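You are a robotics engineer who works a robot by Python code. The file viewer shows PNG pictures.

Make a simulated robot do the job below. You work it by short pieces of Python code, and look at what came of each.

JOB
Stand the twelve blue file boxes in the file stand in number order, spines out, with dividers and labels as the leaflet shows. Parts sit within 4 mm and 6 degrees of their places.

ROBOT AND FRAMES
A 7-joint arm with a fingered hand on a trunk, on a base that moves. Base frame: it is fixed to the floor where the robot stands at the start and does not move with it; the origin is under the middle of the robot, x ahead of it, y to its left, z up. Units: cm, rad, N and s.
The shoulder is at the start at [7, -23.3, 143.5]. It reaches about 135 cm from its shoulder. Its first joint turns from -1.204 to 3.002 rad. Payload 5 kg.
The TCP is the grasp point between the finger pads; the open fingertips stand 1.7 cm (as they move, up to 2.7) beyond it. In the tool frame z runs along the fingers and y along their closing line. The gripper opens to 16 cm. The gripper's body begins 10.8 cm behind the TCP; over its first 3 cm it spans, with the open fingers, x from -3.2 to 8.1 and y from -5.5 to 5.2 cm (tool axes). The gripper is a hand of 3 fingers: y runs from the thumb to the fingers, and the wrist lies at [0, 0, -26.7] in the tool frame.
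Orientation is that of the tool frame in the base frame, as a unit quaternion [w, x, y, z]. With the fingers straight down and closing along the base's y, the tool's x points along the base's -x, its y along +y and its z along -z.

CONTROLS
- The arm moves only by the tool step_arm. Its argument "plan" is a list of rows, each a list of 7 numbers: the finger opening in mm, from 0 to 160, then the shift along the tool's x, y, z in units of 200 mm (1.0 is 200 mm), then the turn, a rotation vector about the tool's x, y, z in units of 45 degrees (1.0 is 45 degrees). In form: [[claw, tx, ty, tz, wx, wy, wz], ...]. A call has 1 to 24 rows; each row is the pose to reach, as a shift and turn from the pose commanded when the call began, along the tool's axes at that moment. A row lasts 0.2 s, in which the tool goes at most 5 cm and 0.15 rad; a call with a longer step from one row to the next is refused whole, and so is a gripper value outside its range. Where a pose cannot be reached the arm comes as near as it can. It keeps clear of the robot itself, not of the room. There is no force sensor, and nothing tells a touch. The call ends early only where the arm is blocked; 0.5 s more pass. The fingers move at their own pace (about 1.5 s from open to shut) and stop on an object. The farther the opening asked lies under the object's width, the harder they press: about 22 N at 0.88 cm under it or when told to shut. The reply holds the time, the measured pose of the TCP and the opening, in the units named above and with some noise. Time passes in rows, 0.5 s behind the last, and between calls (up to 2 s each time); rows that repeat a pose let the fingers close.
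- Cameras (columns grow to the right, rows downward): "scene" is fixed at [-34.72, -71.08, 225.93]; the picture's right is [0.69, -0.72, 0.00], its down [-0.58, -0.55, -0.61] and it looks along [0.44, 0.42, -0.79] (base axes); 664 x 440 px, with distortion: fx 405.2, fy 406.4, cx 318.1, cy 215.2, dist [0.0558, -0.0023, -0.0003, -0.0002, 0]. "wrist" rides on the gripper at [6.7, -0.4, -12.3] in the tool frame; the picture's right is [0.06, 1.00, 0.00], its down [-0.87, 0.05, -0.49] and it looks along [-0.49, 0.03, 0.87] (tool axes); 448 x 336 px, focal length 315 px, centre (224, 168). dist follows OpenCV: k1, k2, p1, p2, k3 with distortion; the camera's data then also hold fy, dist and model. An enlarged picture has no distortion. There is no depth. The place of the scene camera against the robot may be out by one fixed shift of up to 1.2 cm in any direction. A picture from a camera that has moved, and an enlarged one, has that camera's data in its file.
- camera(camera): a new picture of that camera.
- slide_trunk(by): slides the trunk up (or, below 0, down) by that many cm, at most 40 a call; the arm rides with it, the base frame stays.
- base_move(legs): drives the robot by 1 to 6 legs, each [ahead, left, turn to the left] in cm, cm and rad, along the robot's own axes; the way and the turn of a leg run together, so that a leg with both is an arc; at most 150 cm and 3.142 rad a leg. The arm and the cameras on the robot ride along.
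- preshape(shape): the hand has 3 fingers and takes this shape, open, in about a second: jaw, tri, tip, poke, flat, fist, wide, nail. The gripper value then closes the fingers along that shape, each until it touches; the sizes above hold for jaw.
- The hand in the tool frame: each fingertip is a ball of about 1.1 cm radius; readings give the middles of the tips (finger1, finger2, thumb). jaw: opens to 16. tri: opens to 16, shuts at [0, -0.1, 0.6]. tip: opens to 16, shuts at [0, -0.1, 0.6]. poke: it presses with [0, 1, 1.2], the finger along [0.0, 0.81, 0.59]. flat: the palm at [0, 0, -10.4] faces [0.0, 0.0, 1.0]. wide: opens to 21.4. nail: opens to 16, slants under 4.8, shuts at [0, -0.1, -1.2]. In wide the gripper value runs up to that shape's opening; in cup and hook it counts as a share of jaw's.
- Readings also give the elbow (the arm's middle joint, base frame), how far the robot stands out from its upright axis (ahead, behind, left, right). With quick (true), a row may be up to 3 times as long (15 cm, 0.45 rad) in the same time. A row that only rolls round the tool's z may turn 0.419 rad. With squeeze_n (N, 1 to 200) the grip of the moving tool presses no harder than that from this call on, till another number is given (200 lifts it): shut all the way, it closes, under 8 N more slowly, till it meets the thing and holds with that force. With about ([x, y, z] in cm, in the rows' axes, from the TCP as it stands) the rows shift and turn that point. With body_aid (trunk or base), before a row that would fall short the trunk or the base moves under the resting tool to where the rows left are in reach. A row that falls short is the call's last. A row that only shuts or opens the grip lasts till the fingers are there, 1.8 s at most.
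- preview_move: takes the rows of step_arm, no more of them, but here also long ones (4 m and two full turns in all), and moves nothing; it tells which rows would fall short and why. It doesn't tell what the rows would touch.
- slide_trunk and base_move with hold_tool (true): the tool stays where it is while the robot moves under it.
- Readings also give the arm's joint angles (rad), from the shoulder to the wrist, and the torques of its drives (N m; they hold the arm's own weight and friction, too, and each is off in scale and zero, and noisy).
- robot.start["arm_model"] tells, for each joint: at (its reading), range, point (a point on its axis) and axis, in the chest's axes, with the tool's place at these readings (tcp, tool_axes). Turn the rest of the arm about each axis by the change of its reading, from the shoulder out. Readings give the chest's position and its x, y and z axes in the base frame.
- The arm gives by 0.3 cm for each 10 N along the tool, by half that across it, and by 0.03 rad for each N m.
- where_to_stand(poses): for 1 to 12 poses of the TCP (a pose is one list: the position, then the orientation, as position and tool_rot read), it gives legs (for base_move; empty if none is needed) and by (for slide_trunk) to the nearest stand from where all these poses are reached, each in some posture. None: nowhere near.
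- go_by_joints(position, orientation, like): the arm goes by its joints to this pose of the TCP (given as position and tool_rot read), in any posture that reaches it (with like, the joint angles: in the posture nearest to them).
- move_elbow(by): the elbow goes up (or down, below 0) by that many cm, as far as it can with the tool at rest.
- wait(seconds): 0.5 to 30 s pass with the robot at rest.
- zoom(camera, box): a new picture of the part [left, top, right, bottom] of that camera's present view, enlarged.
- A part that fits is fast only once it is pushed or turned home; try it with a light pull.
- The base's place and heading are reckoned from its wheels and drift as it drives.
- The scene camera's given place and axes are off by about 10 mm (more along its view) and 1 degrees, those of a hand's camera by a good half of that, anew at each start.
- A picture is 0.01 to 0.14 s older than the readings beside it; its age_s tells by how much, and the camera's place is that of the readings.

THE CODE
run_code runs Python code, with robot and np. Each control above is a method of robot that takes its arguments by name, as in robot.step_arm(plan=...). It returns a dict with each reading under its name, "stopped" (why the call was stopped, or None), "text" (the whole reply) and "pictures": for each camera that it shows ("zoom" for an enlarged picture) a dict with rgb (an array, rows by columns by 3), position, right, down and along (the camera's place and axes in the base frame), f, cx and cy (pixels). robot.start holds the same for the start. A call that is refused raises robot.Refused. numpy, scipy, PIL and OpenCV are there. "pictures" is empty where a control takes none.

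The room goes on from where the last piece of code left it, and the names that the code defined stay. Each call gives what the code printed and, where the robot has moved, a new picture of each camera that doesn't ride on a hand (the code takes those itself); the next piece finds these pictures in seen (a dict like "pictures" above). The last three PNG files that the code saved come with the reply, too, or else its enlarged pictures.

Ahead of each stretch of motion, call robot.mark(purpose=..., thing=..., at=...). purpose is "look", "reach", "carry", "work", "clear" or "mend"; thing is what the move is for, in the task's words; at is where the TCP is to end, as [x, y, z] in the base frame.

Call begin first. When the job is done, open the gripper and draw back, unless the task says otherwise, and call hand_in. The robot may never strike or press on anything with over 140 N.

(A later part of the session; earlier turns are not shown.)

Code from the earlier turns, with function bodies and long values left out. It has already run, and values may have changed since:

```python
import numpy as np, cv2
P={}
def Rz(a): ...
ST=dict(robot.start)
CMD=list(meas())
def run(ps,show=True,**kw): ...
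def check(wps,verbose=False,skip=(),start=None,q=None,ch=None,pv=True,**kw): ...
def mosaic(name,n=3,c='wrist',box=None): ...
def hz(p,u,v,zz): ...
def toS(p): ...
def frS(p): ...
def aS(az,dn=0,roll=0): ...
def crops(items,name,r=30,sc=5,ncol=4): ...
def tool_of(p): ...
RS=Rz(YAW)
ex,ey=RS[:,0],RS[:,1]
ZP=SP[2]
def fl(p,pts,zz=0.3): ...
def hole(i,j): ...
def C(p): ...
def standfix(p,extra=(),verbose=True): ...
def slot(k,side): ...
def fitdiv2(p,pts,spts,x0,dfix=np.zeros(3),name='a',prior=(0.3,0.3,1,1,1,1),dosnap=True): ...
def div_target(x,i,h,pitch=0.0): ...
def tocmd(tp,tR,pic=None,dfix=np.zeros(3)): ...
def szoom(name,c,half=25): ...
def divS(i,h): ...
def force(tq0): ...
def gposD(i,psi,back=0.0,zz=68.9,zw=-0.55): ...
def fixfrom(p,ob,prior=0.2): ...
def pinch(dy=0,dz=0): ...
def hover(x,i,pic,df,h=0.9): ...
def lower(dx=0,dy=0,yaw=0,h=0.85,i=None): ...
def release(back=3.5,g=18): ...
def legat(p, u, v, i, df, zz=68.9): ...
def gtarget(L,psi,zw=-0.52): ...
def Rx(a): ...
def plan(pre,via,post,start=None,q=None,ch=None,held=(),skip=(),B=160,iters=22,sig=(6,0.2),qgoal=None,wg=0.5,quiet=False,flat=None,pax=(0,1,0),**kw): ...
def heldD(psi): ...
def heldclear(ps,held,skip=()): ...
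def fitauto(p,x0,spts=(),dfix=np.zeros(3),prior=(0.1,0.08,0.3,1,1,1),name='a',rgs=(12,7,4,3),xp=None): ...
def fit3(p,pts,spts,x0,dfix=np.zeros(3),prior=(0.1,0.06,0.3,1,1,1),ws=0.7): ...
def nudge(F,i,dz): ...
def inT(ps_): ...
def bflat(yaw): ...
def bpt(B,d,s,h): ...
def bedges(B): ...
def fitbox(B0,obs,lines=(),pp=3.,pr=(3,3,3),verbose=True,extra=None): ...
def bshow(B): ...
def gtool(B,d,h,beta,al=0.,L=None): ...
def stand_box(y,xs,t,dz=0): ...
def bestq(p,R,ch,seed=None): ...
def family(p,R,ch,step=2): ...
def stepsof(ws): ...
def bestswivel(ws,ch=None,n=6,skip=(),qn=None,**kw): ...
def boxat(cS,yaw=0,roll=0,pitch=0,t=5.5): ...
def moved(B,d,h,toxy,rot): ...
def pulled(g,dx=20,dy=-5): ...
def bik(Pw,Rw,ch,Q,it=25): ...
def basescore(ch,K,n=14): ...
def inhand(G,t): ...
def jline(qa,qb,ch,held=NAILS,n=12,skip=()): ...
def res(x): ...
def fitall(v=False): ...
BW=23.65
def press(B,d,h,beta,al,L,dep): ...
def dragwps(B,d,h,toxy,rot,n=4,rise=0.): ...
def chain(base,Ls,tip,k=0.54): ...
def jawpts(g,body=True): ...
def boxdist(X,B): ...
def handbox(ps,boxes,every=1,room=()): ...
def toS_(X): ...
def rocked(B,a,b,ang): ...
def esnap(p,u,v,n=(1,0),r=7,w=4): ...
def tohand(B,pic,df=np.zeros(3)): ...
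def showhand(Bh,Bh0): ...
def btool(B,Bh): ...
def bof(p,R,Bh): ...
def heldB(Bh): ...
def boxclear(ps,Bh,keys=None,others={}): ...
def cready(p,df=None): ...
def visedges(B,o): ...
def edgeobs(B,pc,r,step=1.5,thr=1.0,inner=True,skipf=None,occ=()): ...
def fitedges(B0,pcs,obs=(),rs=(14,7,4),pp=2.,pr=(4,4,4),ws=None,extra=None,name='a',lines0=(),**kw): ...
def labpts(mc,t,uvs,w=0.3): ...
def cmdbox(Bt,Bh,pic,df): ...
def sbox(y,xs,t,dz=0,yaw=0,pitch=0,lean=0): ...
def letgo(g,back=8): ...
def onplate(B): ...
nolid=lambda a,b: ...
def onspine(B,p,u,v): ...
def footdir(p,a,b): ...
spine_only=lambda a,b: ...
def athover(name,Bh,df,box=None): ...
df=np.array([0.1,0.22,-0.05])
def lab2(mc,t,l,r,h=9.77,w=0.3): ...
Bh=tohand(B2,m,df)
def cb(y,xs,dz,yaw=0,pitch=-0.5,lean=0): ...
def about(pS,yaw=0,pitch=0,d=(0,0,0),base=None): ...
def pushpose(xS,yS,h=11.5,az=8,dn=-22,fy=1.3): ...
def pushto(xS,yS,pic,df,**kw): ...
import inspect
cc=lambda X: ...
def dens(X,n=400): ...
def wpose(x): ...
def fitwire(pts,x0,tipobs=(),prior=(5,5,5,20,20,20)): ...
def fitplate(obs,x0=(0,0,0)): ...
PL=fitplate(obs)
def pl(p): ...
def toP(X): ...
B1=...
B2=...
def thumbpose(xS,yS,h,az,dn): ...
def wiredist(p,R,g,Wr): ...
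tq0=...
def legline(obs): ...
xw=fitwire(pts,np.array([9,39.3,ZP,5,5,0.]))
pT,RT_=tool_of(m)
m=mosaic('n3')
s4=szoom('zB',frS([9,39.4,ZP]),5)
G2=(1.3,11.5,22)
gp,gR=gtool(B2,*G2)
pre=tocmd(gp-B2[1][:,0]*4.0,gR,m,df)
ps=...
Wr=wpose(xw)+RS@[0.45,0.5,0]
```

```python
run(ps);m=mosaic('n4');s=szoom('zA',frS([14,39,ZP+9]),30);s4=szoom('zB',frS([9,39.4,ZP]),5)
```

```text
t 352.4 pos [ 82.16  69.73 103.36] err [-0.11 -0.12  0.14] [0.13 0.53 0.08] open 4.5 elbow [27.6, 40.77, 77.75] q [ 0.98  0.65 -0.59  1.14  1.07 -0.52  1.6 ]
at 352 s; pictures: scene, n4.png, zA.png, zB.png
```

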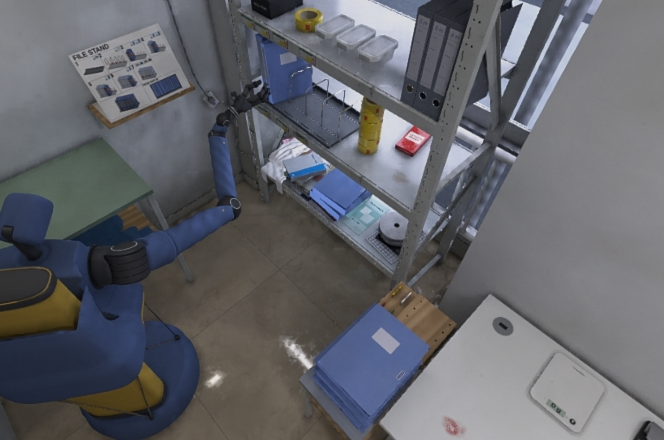

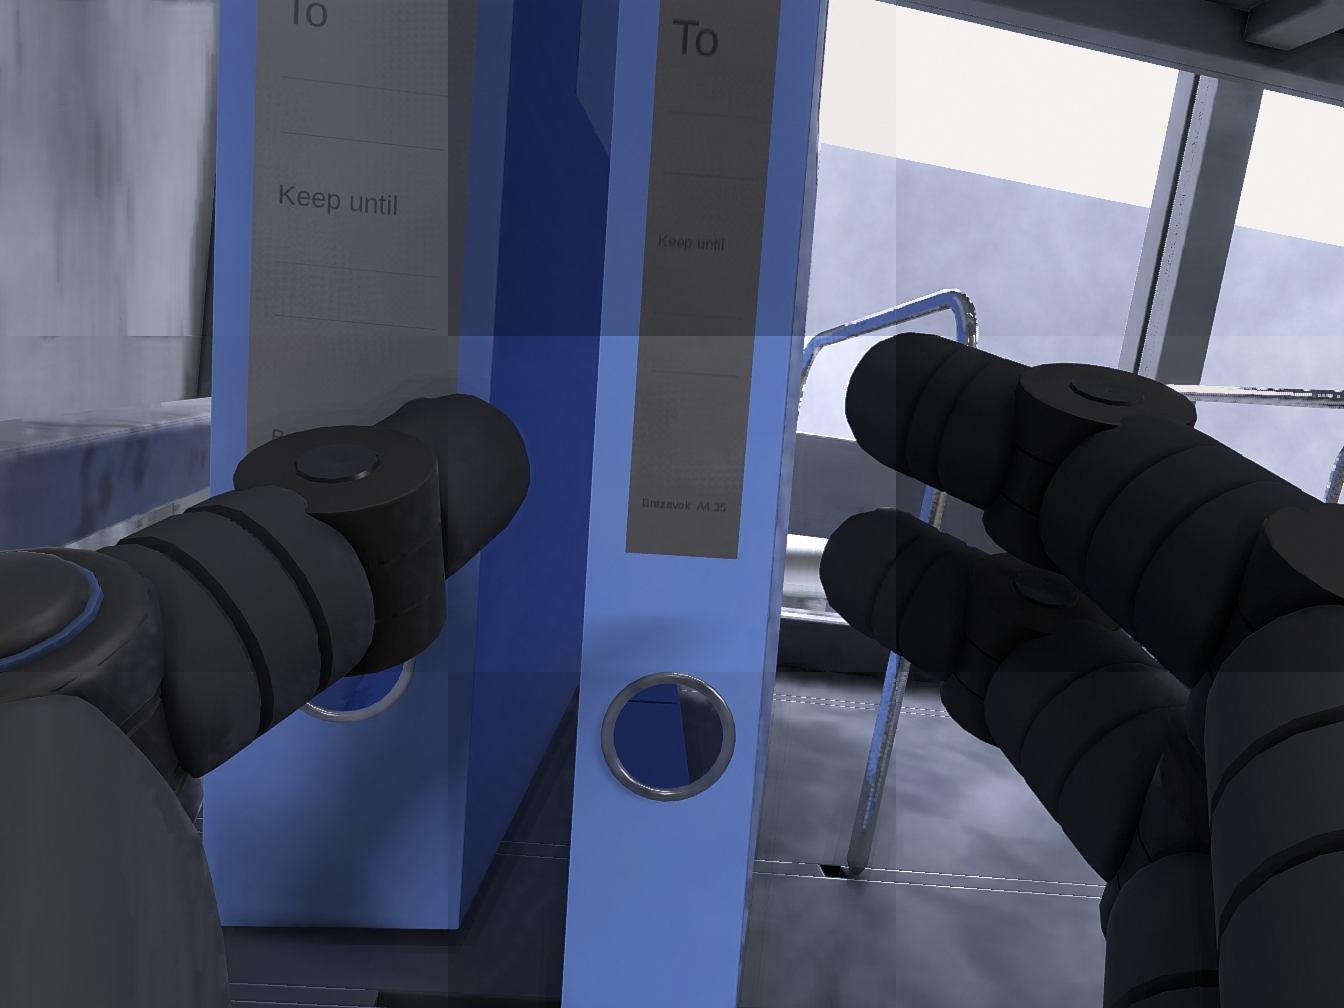

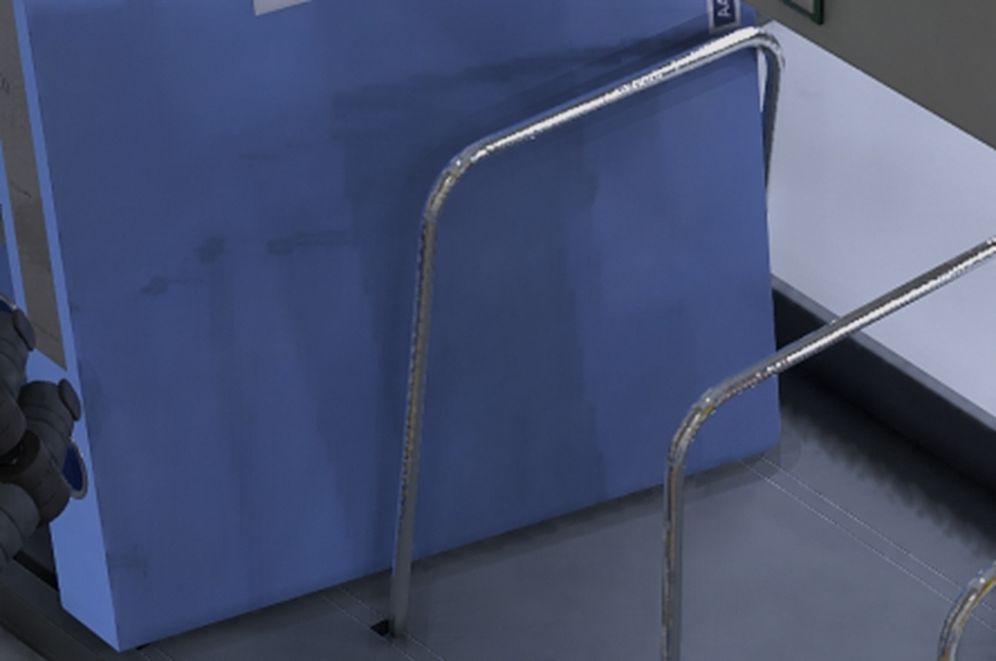

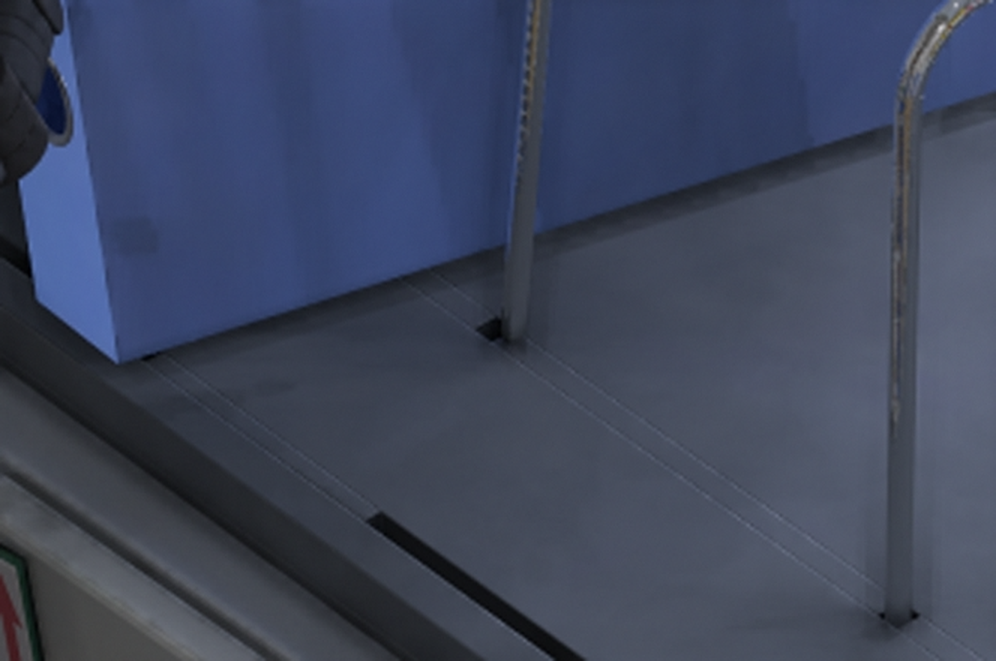

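```python
mc=cready(m,df);s0=P['s_p2c'];sc0=cready(s0)
B2=fitbox(B2,[(sc0,(0,1,0),411,587,0.5),(sc0,(0,-1,0),443,611,0.5),(sc0,(0,1,32),330,62,0.5),(sc0,(0,-1,32),364,82,0.5),(mc,(0,0,6.22),668,736)]+lab2(mc,3.5,(626,552),(737,559),w=0.6),[(mc,(0,1,0),(0,1,32),618,5),(mc,(0,1,0),(0,1,32),562,1000)],pr=(6,6,3))
B1=fitbox(B1,[(mc,(0,-1,0),459,930),(mc,(0,0,6.22),357,664,0.3)],[(mc,(0,1,0),(0,1,32),219,5),(mc,(0,1,0),(0,1,32),204,800),(mc,(0,-1,0),(0,-1,32),513,5),(mc,(0,-1,0),(0,-1,32),480,600),(mc,(0,1,0),(0,-1,0),225,926),(sc0,(0,1,0),(0,1,32),291,25,0.5),(sc0,(0,1,0),(0,1,32),345,390,0.5)],pr=(3,3,3))
for dy in(0,-0.25):
  for d in(1.2,1.4,1.6):
    gp,gR=gtool(B2,d,11.5,22);handbox([(gp+B2[1][:,1]*dy,gR,45)],{'b2':B2,'b1':B1})
print(ST['fingertips'])
```

```text
res [ 0.9 -0.6  0.7 -0.3 -0.7 -2.5 -0.3 -1.3  0.2  0.7 -1.2  0.2  0.6 -0.  -0.7  0.3] sd [0.07 0.02 0.02] [0.09 0.24 1.59]
  upright: spine foot [ 2.23 45.85 92.05] back foot [25.72 43.12 92.12] yaw -6.63 nose-down -0.18 lean-left 4.65
res [ 0.8  0.2 -4.  -1.8  1.2 -0.5 -1.5  0.6 -0.6 -0.3 -3.2] sd [0.1  0.02 0.07] [0.08 0.33 0.66]
  upright: spine foot [ 5.38 52.49 91.97] back foot [29.   51.26 92.16] yaw -2.97 nose-down -0.48 lean-left 3.63
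0 [  3.   46.7 103.3] g 45 b2 0.5(0) b1 0.3(16) zmin 88.1
0 [  3.2  46.7 103.3] g 45 b2 0.5(16) b1 0.1(16) zmin 88.1
0 [  3.4  46.6 103.3] g 45 b2 0.5(0) b1 -0.0(16) zmin 88.1
0 [  3.   46.4 103.3] g 45 b2 0.3(16) b1 0.4(16) zmin 88.2
0 [  3.2  46.4 103.3] g 45 b2 0.3(16) b1 0.3(16) zmin 88.2
0 [  3.4  46.4 103.3] g 45 b2 0.3(16) b1 0.1(16) zmin 88.2
[[1.5, 3.37, 0.67], [-1.46, 3.34, 0.74], [0.08, -3.51, 0.47]]
at 352 s; pictures: none, as the robot has not moved
```

```python
gp,gR=gtool(B2,1.4,11.5,22);gp=gp-B2[1][:,1]*0.15
g_=tocmd(gp,gR,m,df);ps,qe,ok=check([g_+(45,)],v=1.3,skip=('b1','plate','d2','d1','mid'))
if ok:
    run(ps);p,R=CMD;run([(p,R,0.)]*3,squeeze_n=6);print(ST['fingertips']);tq0=np.array(ST['joint torques'])
    ps,qe,ok=check([about([0,0,0],d=(-2.0,0.4,0.0))+(0,)],v=0.5,skip=('b1','plate','d2','d1','mid'));run(ps);print(force(tq0),ST['fingertips'])
    m=mosaic('n5');s=szoom('zA',frS([10,43,ZP+14]),50)
```

```text
rows 6 min self 17.5 margin 0.41 err 0.000 clr 11 postL 14 qend [ 1.01  0.65 -0.57  1.01  0.97 -0.44  1.73]
every row is in reach
t 354.0 pos [ 86.36  68.57 103.14] err [-0.   -0.03 -0.07] [ 0.11  0.41 -0.05] open 4.34 elbow [27.82, 41.26, 78.48] q [ 1.01  0.64 -0.56  1.03  0.98 -0.45  1.69]
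t 355.2 pos [ 86.35  68.57 103.13] err [-0.01 -0.03 -0.08] [ 0.14  0.4  -0.21] open 3.23 elbow [27.82, 41.22, 78.51] q [ 1.01  0.64 -0.56  1.03  0.98 -0.45  1.69]
[[1.53, 2.67, 0.69], [-1.45, 2.85, 0.66], [-0.01, -2.83, 0.51]]
rows 7 min self 17.6 margin 0.46 err 0.000 clr 11 postL 14 qend [ 0.99  0.64 -0.56  1.07  1.   -0.46  1.68]
every row is in reach
t 357.0 pos [ 84.41  69.11 103.33] err [ 0.01 -0.06  0.12] [ 0.12  0.24 -0.2 ] open 3.25 elbow [27.96, 40.45, 78.11] q [ 0.99  0.65 -0.58  1.09  1.02 -0.48  1.66]
[3.7  0.   1.34] [[1.53, 2.67, 0.69], [-1.56, 2.76, 0.69], [-0.01, -2.83, 0.51]]
at 357 s; pictures: scene, n5.png, zA.png
```

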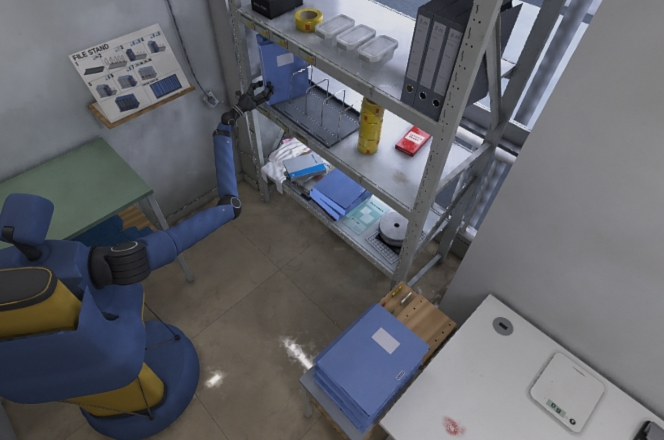

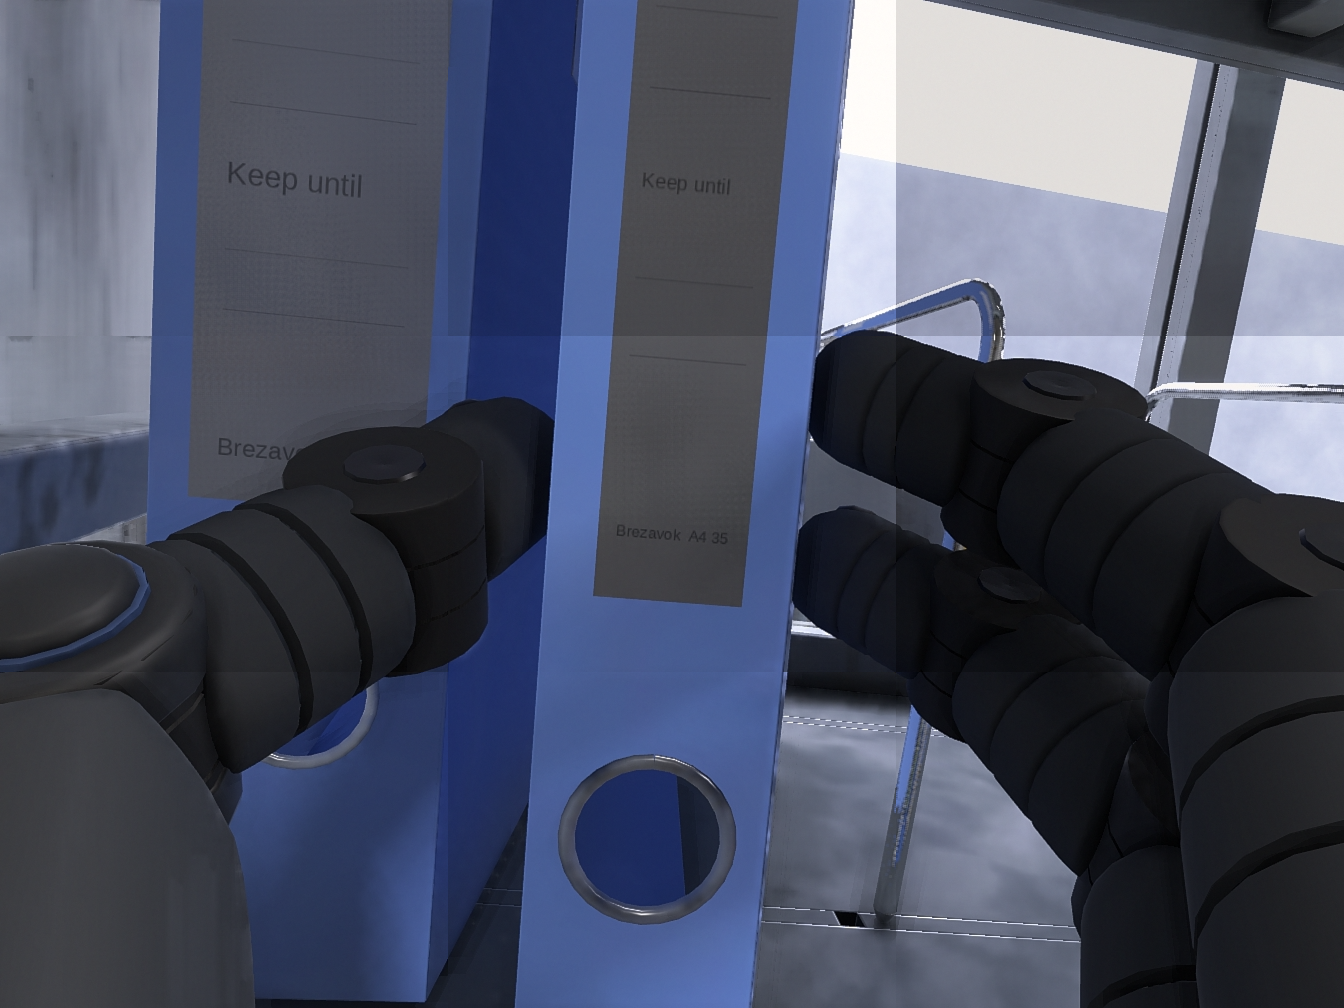

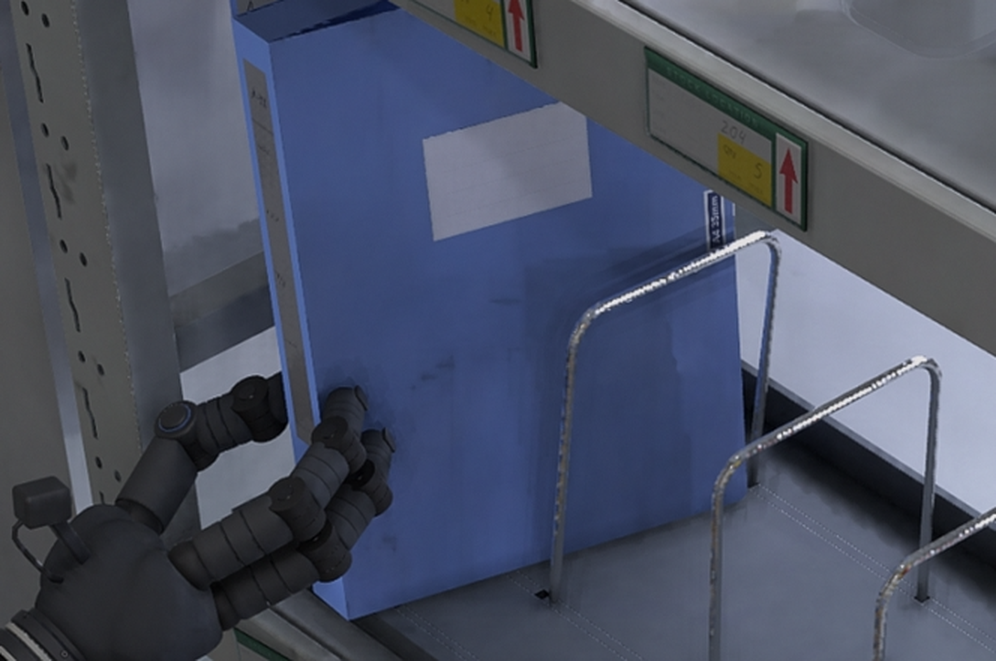

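```python
mc=cready(m,df)
def sboxP(y,xs,t,dz=0,yaw=0,pitch=0,lean=0):
    c=pl([xs,y,0]);return sbox(c[1],c[0],t,dz,yaw+PL[2],pitch,lean)
def cb(y,xs,dz,yaw=0,pitch=-0.5,lean=0):return cmdbox(sboxP(y,xs,Bh[2],dz,yaw,pitch,lean),Bh,m,df)
def pshow(B):
    R=Rz(np.radians(-PL[2]))@RS.T@B[1];print('  plate frame: spine foot',toP(B[0]),'back foot',toP(bpt(B,BW,0,0)),'yaw %.2f nose-down %.2f lean-left %.2f'%(np.degrees(np.arctan2(R[1,0],R[0,0])),-np.degrees(np.arcsin(R[2,0])),-np.degrees(np.arcsin(R[2,1]))))
sc=cready(s)
B2b=fitbox((B2[0]+RS@[-2,0.4,0.1],B2[1],3.5),[(sc,(0,-1,0),348,619,0.5),(sc,(0,1,32),235,18,0.5),(sc,(0,-1,32),269,41,0.5),(mc,(0,0,6.22),647,839)]+lab2(mc,3.5,(593,596),(742,607),w=0.6),[(mc,(0,1,0),(0,1,32),582,5),(mc,(0,1,0),(0,1,32),516,1000)],pr=(6,6,2));pshow(B2b)
Bh=tohand(B2b,m,df)
p,R=CMD;run([(p,R,0.)]*2,squeeze_n=200,show=False);print(ST['fingertips'])
ps,qe,ok=check([cb(47.35,-1.3,0.08,yaw=2.5,pitch=0)+(0,)],v=0.5,w=0.03,skip=('b1','plate','d2','d1','mid'))
if ok:
    run(ps);print(force(tq0),ST['fingertips']);m=mosaic('n6');s=szoom('zA',frS([10,43,ZP+14]),50)
```

```text
res [ 1.5 -0.4 -1.4 -3.2 -0.  -1.2  0.   0.3 -0.9  0.   0.1  0.5 -0.9  0.2] sd [0.06 0.02 0.02] [0.09 0.22 1.32]
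  upright: spine foot [ 0.18 46.46 92.07] back foot [23.59 43.12 92.03] yaw -8.11 nose-down 0.11 lean-left 3.33
  plate frame: spine foot [-1.02 46.31 92.07] back foot [22.47 43.61 92.03] yaw -6.54 nose-down 0.11 lean-left 3.33
[[1.48, 2.6, 0.57], [-1.52, 2.61, 0.63], [0.0, -2.56, 0.53]]
rows 8 min self 17.7 margin 0.47 err 0.000 clr 13 postL 14 qend [ 0.93  0.71 -0.53  1.17  0.87 -0.46  1.84]
every row is in reach
t 359.6 pos [ 84.19  69.59 103.22] err [ 0.07 -0.16  0.02] [-0.25  0.2  -0.42] open 3.0 elbow [27.7, 36.55, 76.6] q [ 0.93  0.7  -0.52  1.2   0.88 -0.48  1.81]
[ 4.19 -0.62  1.13] [[1.47, 2.63, 0.51], [-1.52, 2.61, 0.63], [0.0, -2.56, 0.53]]
at 360 s; pictures: scene, n6.png, zA.png
```

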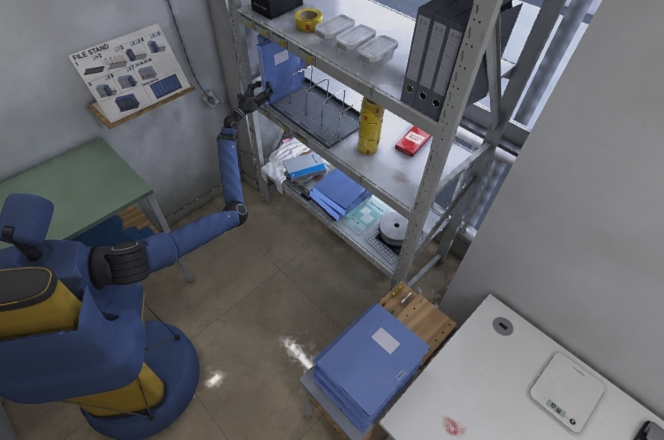

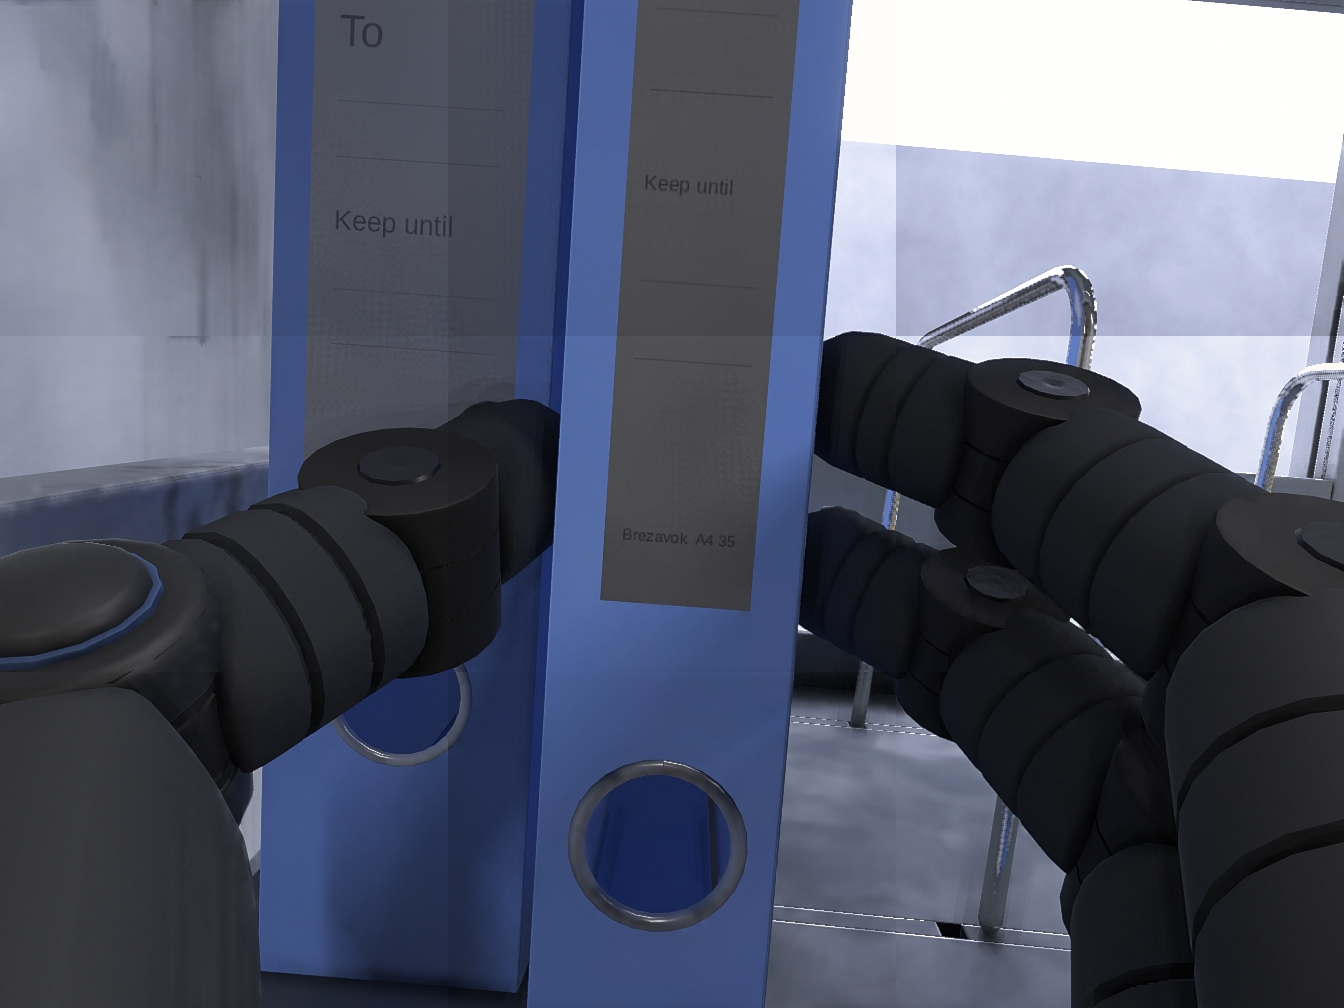

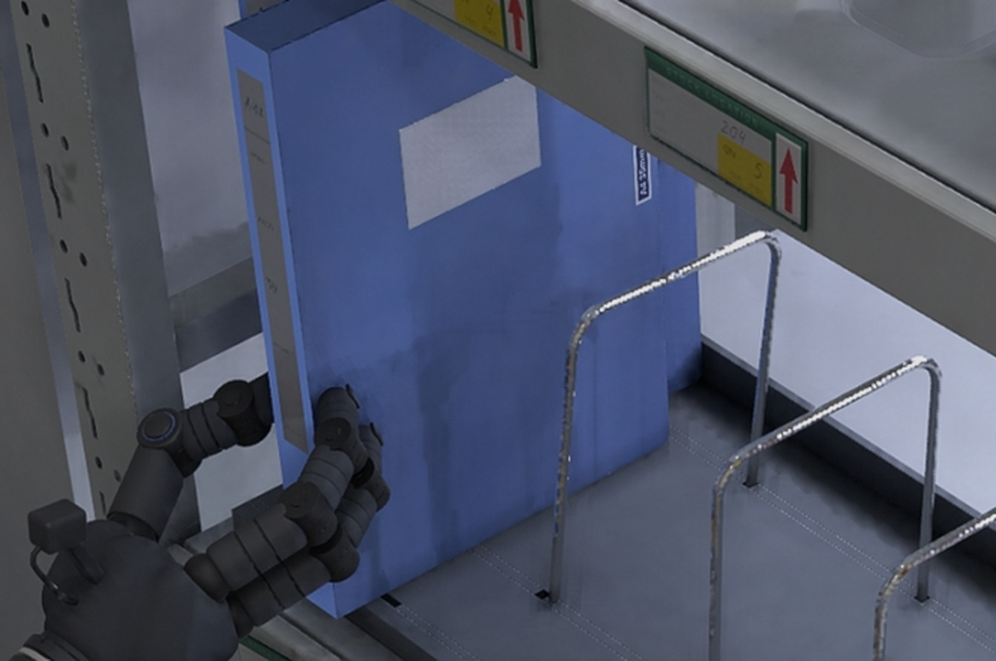

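```python
mc=cready(m,df);sc=cready(s)
pT,RT_=tool_of(m);Bp=bof(pT+df,RT_,Bh)
B2b=fitedges(Bp,[mc,sc],[(mc,(0,0,6.22),657,845,0.5)]+lab2(mc,3.5,(600,600),(750,610),w=0.5),rs=(14,7,4),name='');pshow(B2b);Bh=tohand(B2b,m,df);showhand(Bh,inhand((1.4,11.5,22),3.5))
B1=fitbox(sboxP(52.3,3.85,5.5),[(mc,(0,-1,0),517,993),(mc,(0,0,6.22),402,702,0.3)],[(mc,(0,1,0),(0,1,32),279,5),(mc,(0,1,0),(0,1,32),262,850),(mc,(0,-1,0),(0,-1,32),571,5),(mc,(0,1,0),(0,-1,0),265,971)],pr=(3,1,3),extra=lambda B:[(B[0][2]-ZP)/0.05]);pshow(B1)
print('thumb',toP(pT+df+RT_@ST['fingertips'][2]),'b1 back corner',toP(hz(s,701,380,ZP)))
```

```text
edges 72 within 2px 60 pts [ 0.1  0.4 -1.  -0.3  0.4  0.2] sd [0.08 0.03 0.02] [0.14 0.25 0.36]
  upright: spine foot [-0.2  47.2  91.95] back foot [23.45 46.83 91.98] yaw -0.90 nose-down -0.07 lean-left 1.26
  plate frame: spine foot [-1.42 47.04 91.95] back foot [22.23 47.31 91.98] yaw 0.67 nose-down -0.07 lean-left 1.26
  in hand: turn about box axes (d,left,up) [ 0.44  0.72 -2.89] TCP in box [ 1.08 -0.04 11.2 ]
res [ 0.8  0.4 -1.1 -2.4  0.2  0.6 -0.2  0.5 -1.7] sd [0.06 0.02 0.04] [0.11 0.34 0.5 ]
  upright: spine foot [ 5.32 52.55 91.89] back foot [28.95 51.64 91.82] yaw -2.21 nose-down 0.17 lean-left 1.29
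  plate frame: spine foot [ 3.95 52.53 91.89] back foot [27.6  52.27 91.82] yaw -0.64 nose-down 0.17 lean-left 1.29
thumb [ -0.02  49.85 103.27] b1 back corner [27.33 48.88 91.97]
at 360 s; pictures: none, as the robot has not moved
```

```python
ps,qe,ok=check([cb(47.4,1.3,0.03,yaw=0.6,pitch=0)+(0,)],v=0.8,w=0.03,skip=('b1','plate','d2','d1','mid'))
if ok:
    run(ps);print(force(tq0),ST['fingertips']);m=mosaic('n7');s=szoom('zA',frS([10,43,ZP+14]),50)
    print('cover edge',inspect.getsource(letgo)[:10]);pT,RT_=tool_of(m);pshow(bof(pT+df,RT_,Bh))
```

```text
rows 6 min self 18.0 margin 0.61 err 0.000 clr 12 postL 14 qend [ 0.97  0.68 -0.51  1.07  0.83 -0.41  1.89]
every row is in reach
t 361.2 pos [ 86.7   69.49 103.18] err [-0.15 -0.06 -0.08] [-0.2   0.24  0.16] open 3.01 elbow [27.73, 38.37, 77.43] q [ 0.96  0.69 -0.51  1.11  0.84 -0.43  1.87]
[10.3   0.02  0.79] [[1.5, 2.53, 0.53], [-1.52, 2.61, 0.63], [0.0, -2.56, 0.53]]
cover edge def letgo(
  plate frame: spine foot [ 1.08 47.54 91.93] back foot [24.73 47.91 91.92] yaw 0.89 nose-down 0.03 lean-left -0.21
at 361 s; pictures: scene, n7.png, zA.png
```

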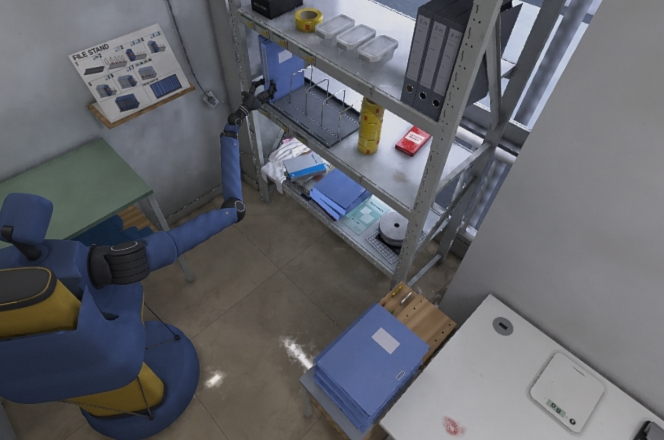

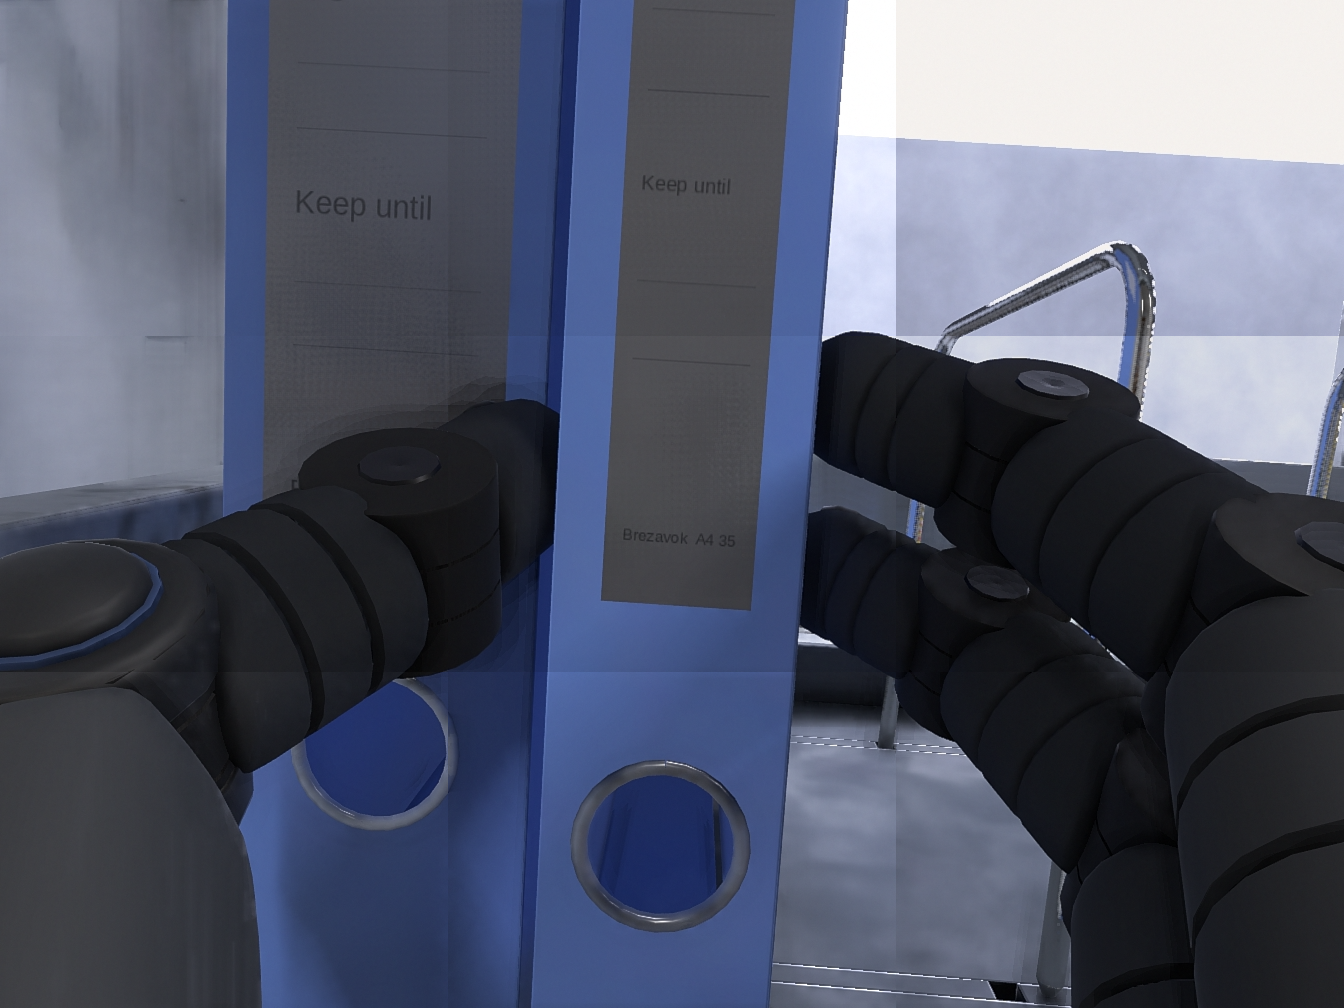

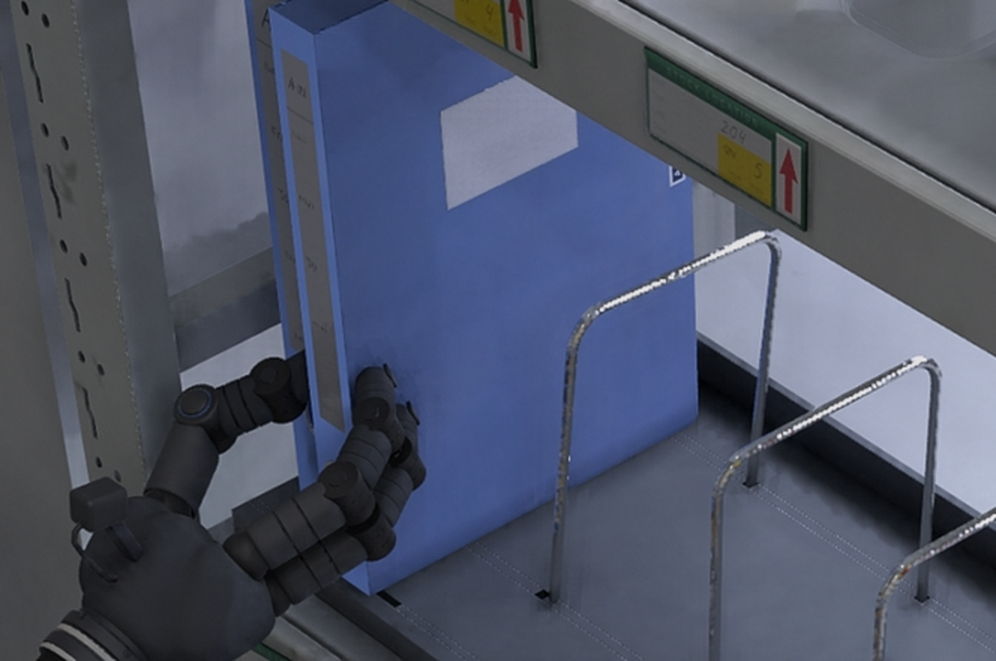

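```python
def pushP(x,y,pic,df,az=8,**kw):
    c=pl([x,y,0]);return pushto(c[0],c[1],pic,df,az=az+PL[2],**kw)
robot.mark(purpose='clear',thing='file box A-02',at=list(map(float,CMD[0]-ex*4)))
p,R=about([0,0,0],d=(-0.15,0,0));run([(p,R,52.)]*2,show=False)
ps,qe,ok=check([about([0,0,0],d=(-3.8,0,0))+(52,),pushP(-0.9,47.3,m,df)+(4,)],v=1.2,w=0.05,blend=0.5,skip=('b1','plate','d2','d1','mid'))
pT,RT_=tool_of(m);Bp=bof(pT+df,RT_,Bh);handbox([(p+df,R,g) for p,R,g in ps],{'b2':Bp,'b1':B1})
if ok:run(ps);m=mosaic('n8');s=szoom('zA',frS([10,43,ZP+14]),50)
```

```text
rows 8 min self 18.0 margin 0.58 err 0.000 clr 12 postL 14 qend [ 0.89  0.72 -0.5   1.28  0.83 -0.51  1.86]
every row is in reach
0 [  3.3  47.5 103.2] g 52 b2 0.8(16) b1 0.6(16) zmin 87.7
1 [  2.6  47.5 103.2] g 52 b2 0.8(16) b1 1.3(16) zmin 87.7
2 [  1.5  47.5 103.2] g 52 b2 0.8(16) b1 2.4(16) zmin 87.7
3 [  0.4  47.5 103.2] g 52 b2 1.0(8) b1 3.4(16) zmin 87.7
4 [ -0.5  47.7 103.5] g 44 b2 1.0(8) b1 4.4(16) zmin 88.0
5 [ -1.2  48.1 104.1] g 23 b2 1.1(8) b1 5.1(16) zmin 88.8
6 [ -1.7  48.5 104.6] g 9 b2 1.6(8) b1 5.3(8) zmin 89.3
7 [ -1.8  48.6 104.7] g 4 b2 1.8(8) b1 5.3(8) zmin 89.5
t 364.7 pos [ 81.51  71.07 104.78] err [ 0.08 -0.03 -0.01] [-0.17  0.22  0.31] open 0.63 elbow [27.82, 34.97, 76.13] q [ 0.89  0.73 -0.5   1.3   0.83 -0.52  1.85]
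at 365 s; pictures: scene, n8.png, zA.png
```

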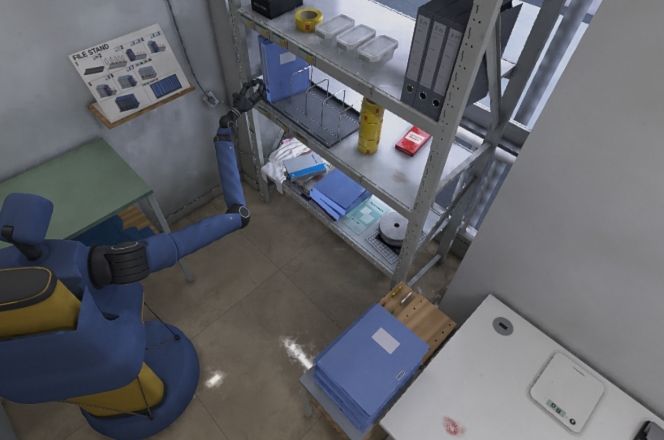

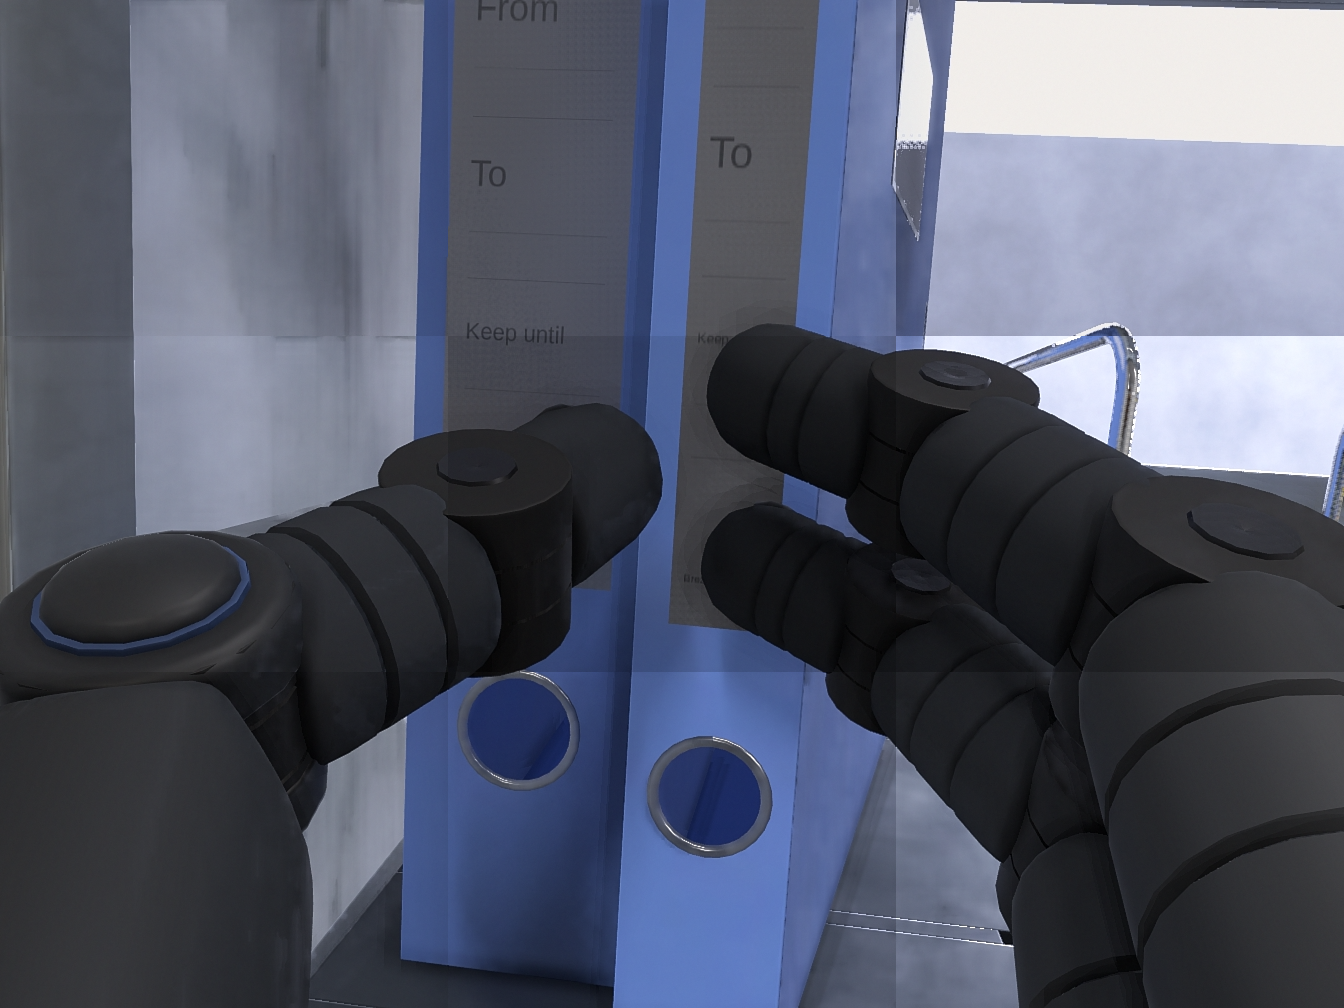

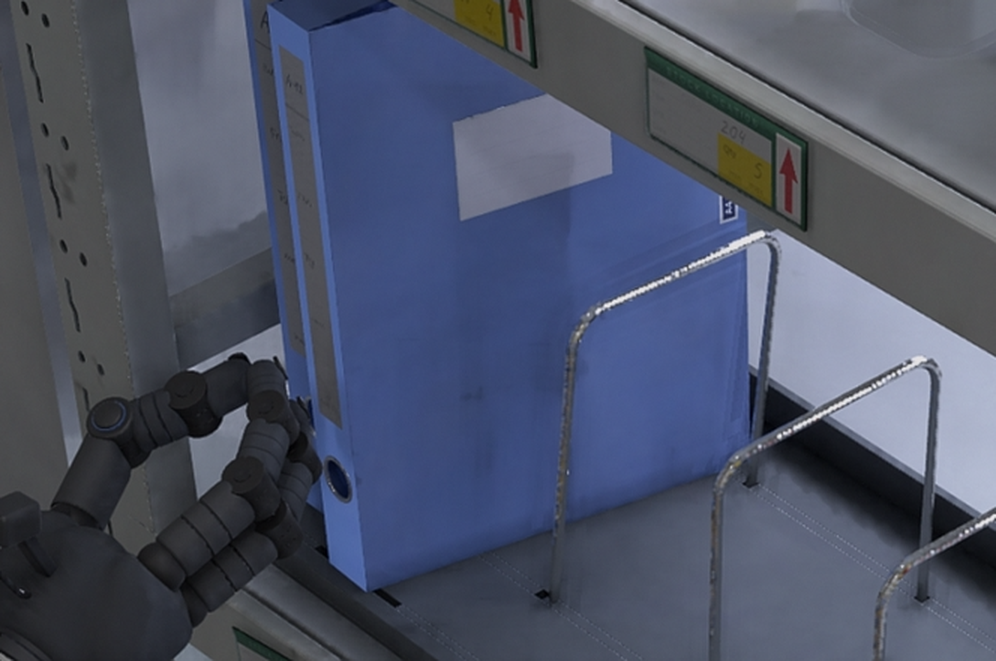

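```python
print([toP(hz(s,u,v,ZP)) for u,v in[(367,591),(330,567),(751,464)]])
pT,RT_=tool_of(m);print('tip',toP(pT+df+RT_@ST['fingertips'][1]))
tq0=np.array(ST['joint torques'])
w3=pushP(3.95,47.0,m,df);ps,qe,ok=check([w3+(4,)],v=0.9,skip=('b1','plate','d2','d1'))
robot.mark(purpose='work',thing='file box A-02',at=list(map(float,w3[0])))
if ok:
    run(ps);print(force(tq0),ST['fingertips']);m=mosaic('n9');s=szoom('zA',frS([10,43,ZP+14]),50)
    pT,RT_=tool_of(m);print('tip',toP(pT+df+RT_@ST['fingertips'][1]))
```

```text
[array([ 1.04, 46.08, 91.97]), array([ 0.87, 49.12, 91.97]), array([24.08, 40.88, 91.97])]
tip [ -1.83  47.12 103.67]
rows 8 min self 18.4 margin 0.64 err 0.000 clr 9 mid 14 qend [ 0.95  0.71 -0.5   1.14  0.76 -0.44  1.93]
every row is in reach
t 366.8 pos [ 86.    70.36 104.66] err [-0.13 -0.    0.04] [-0.14  0.15  0.07] open 0.39 elbow [28.16, 36.75, 77.72] q [ 0.95  0.72 -0.5   1.17  0.77 -0.46  1.91]
[ 3.42 -0.31  1.08] [[1.5, 1.32, 0.61], [-1.55, 1.15, 0.49], [-0.06, -1.23, 0.48]]
tip [  2.73  47.18 103.41]
at 367 s; pictures: scene, n9.png, zA.png
```

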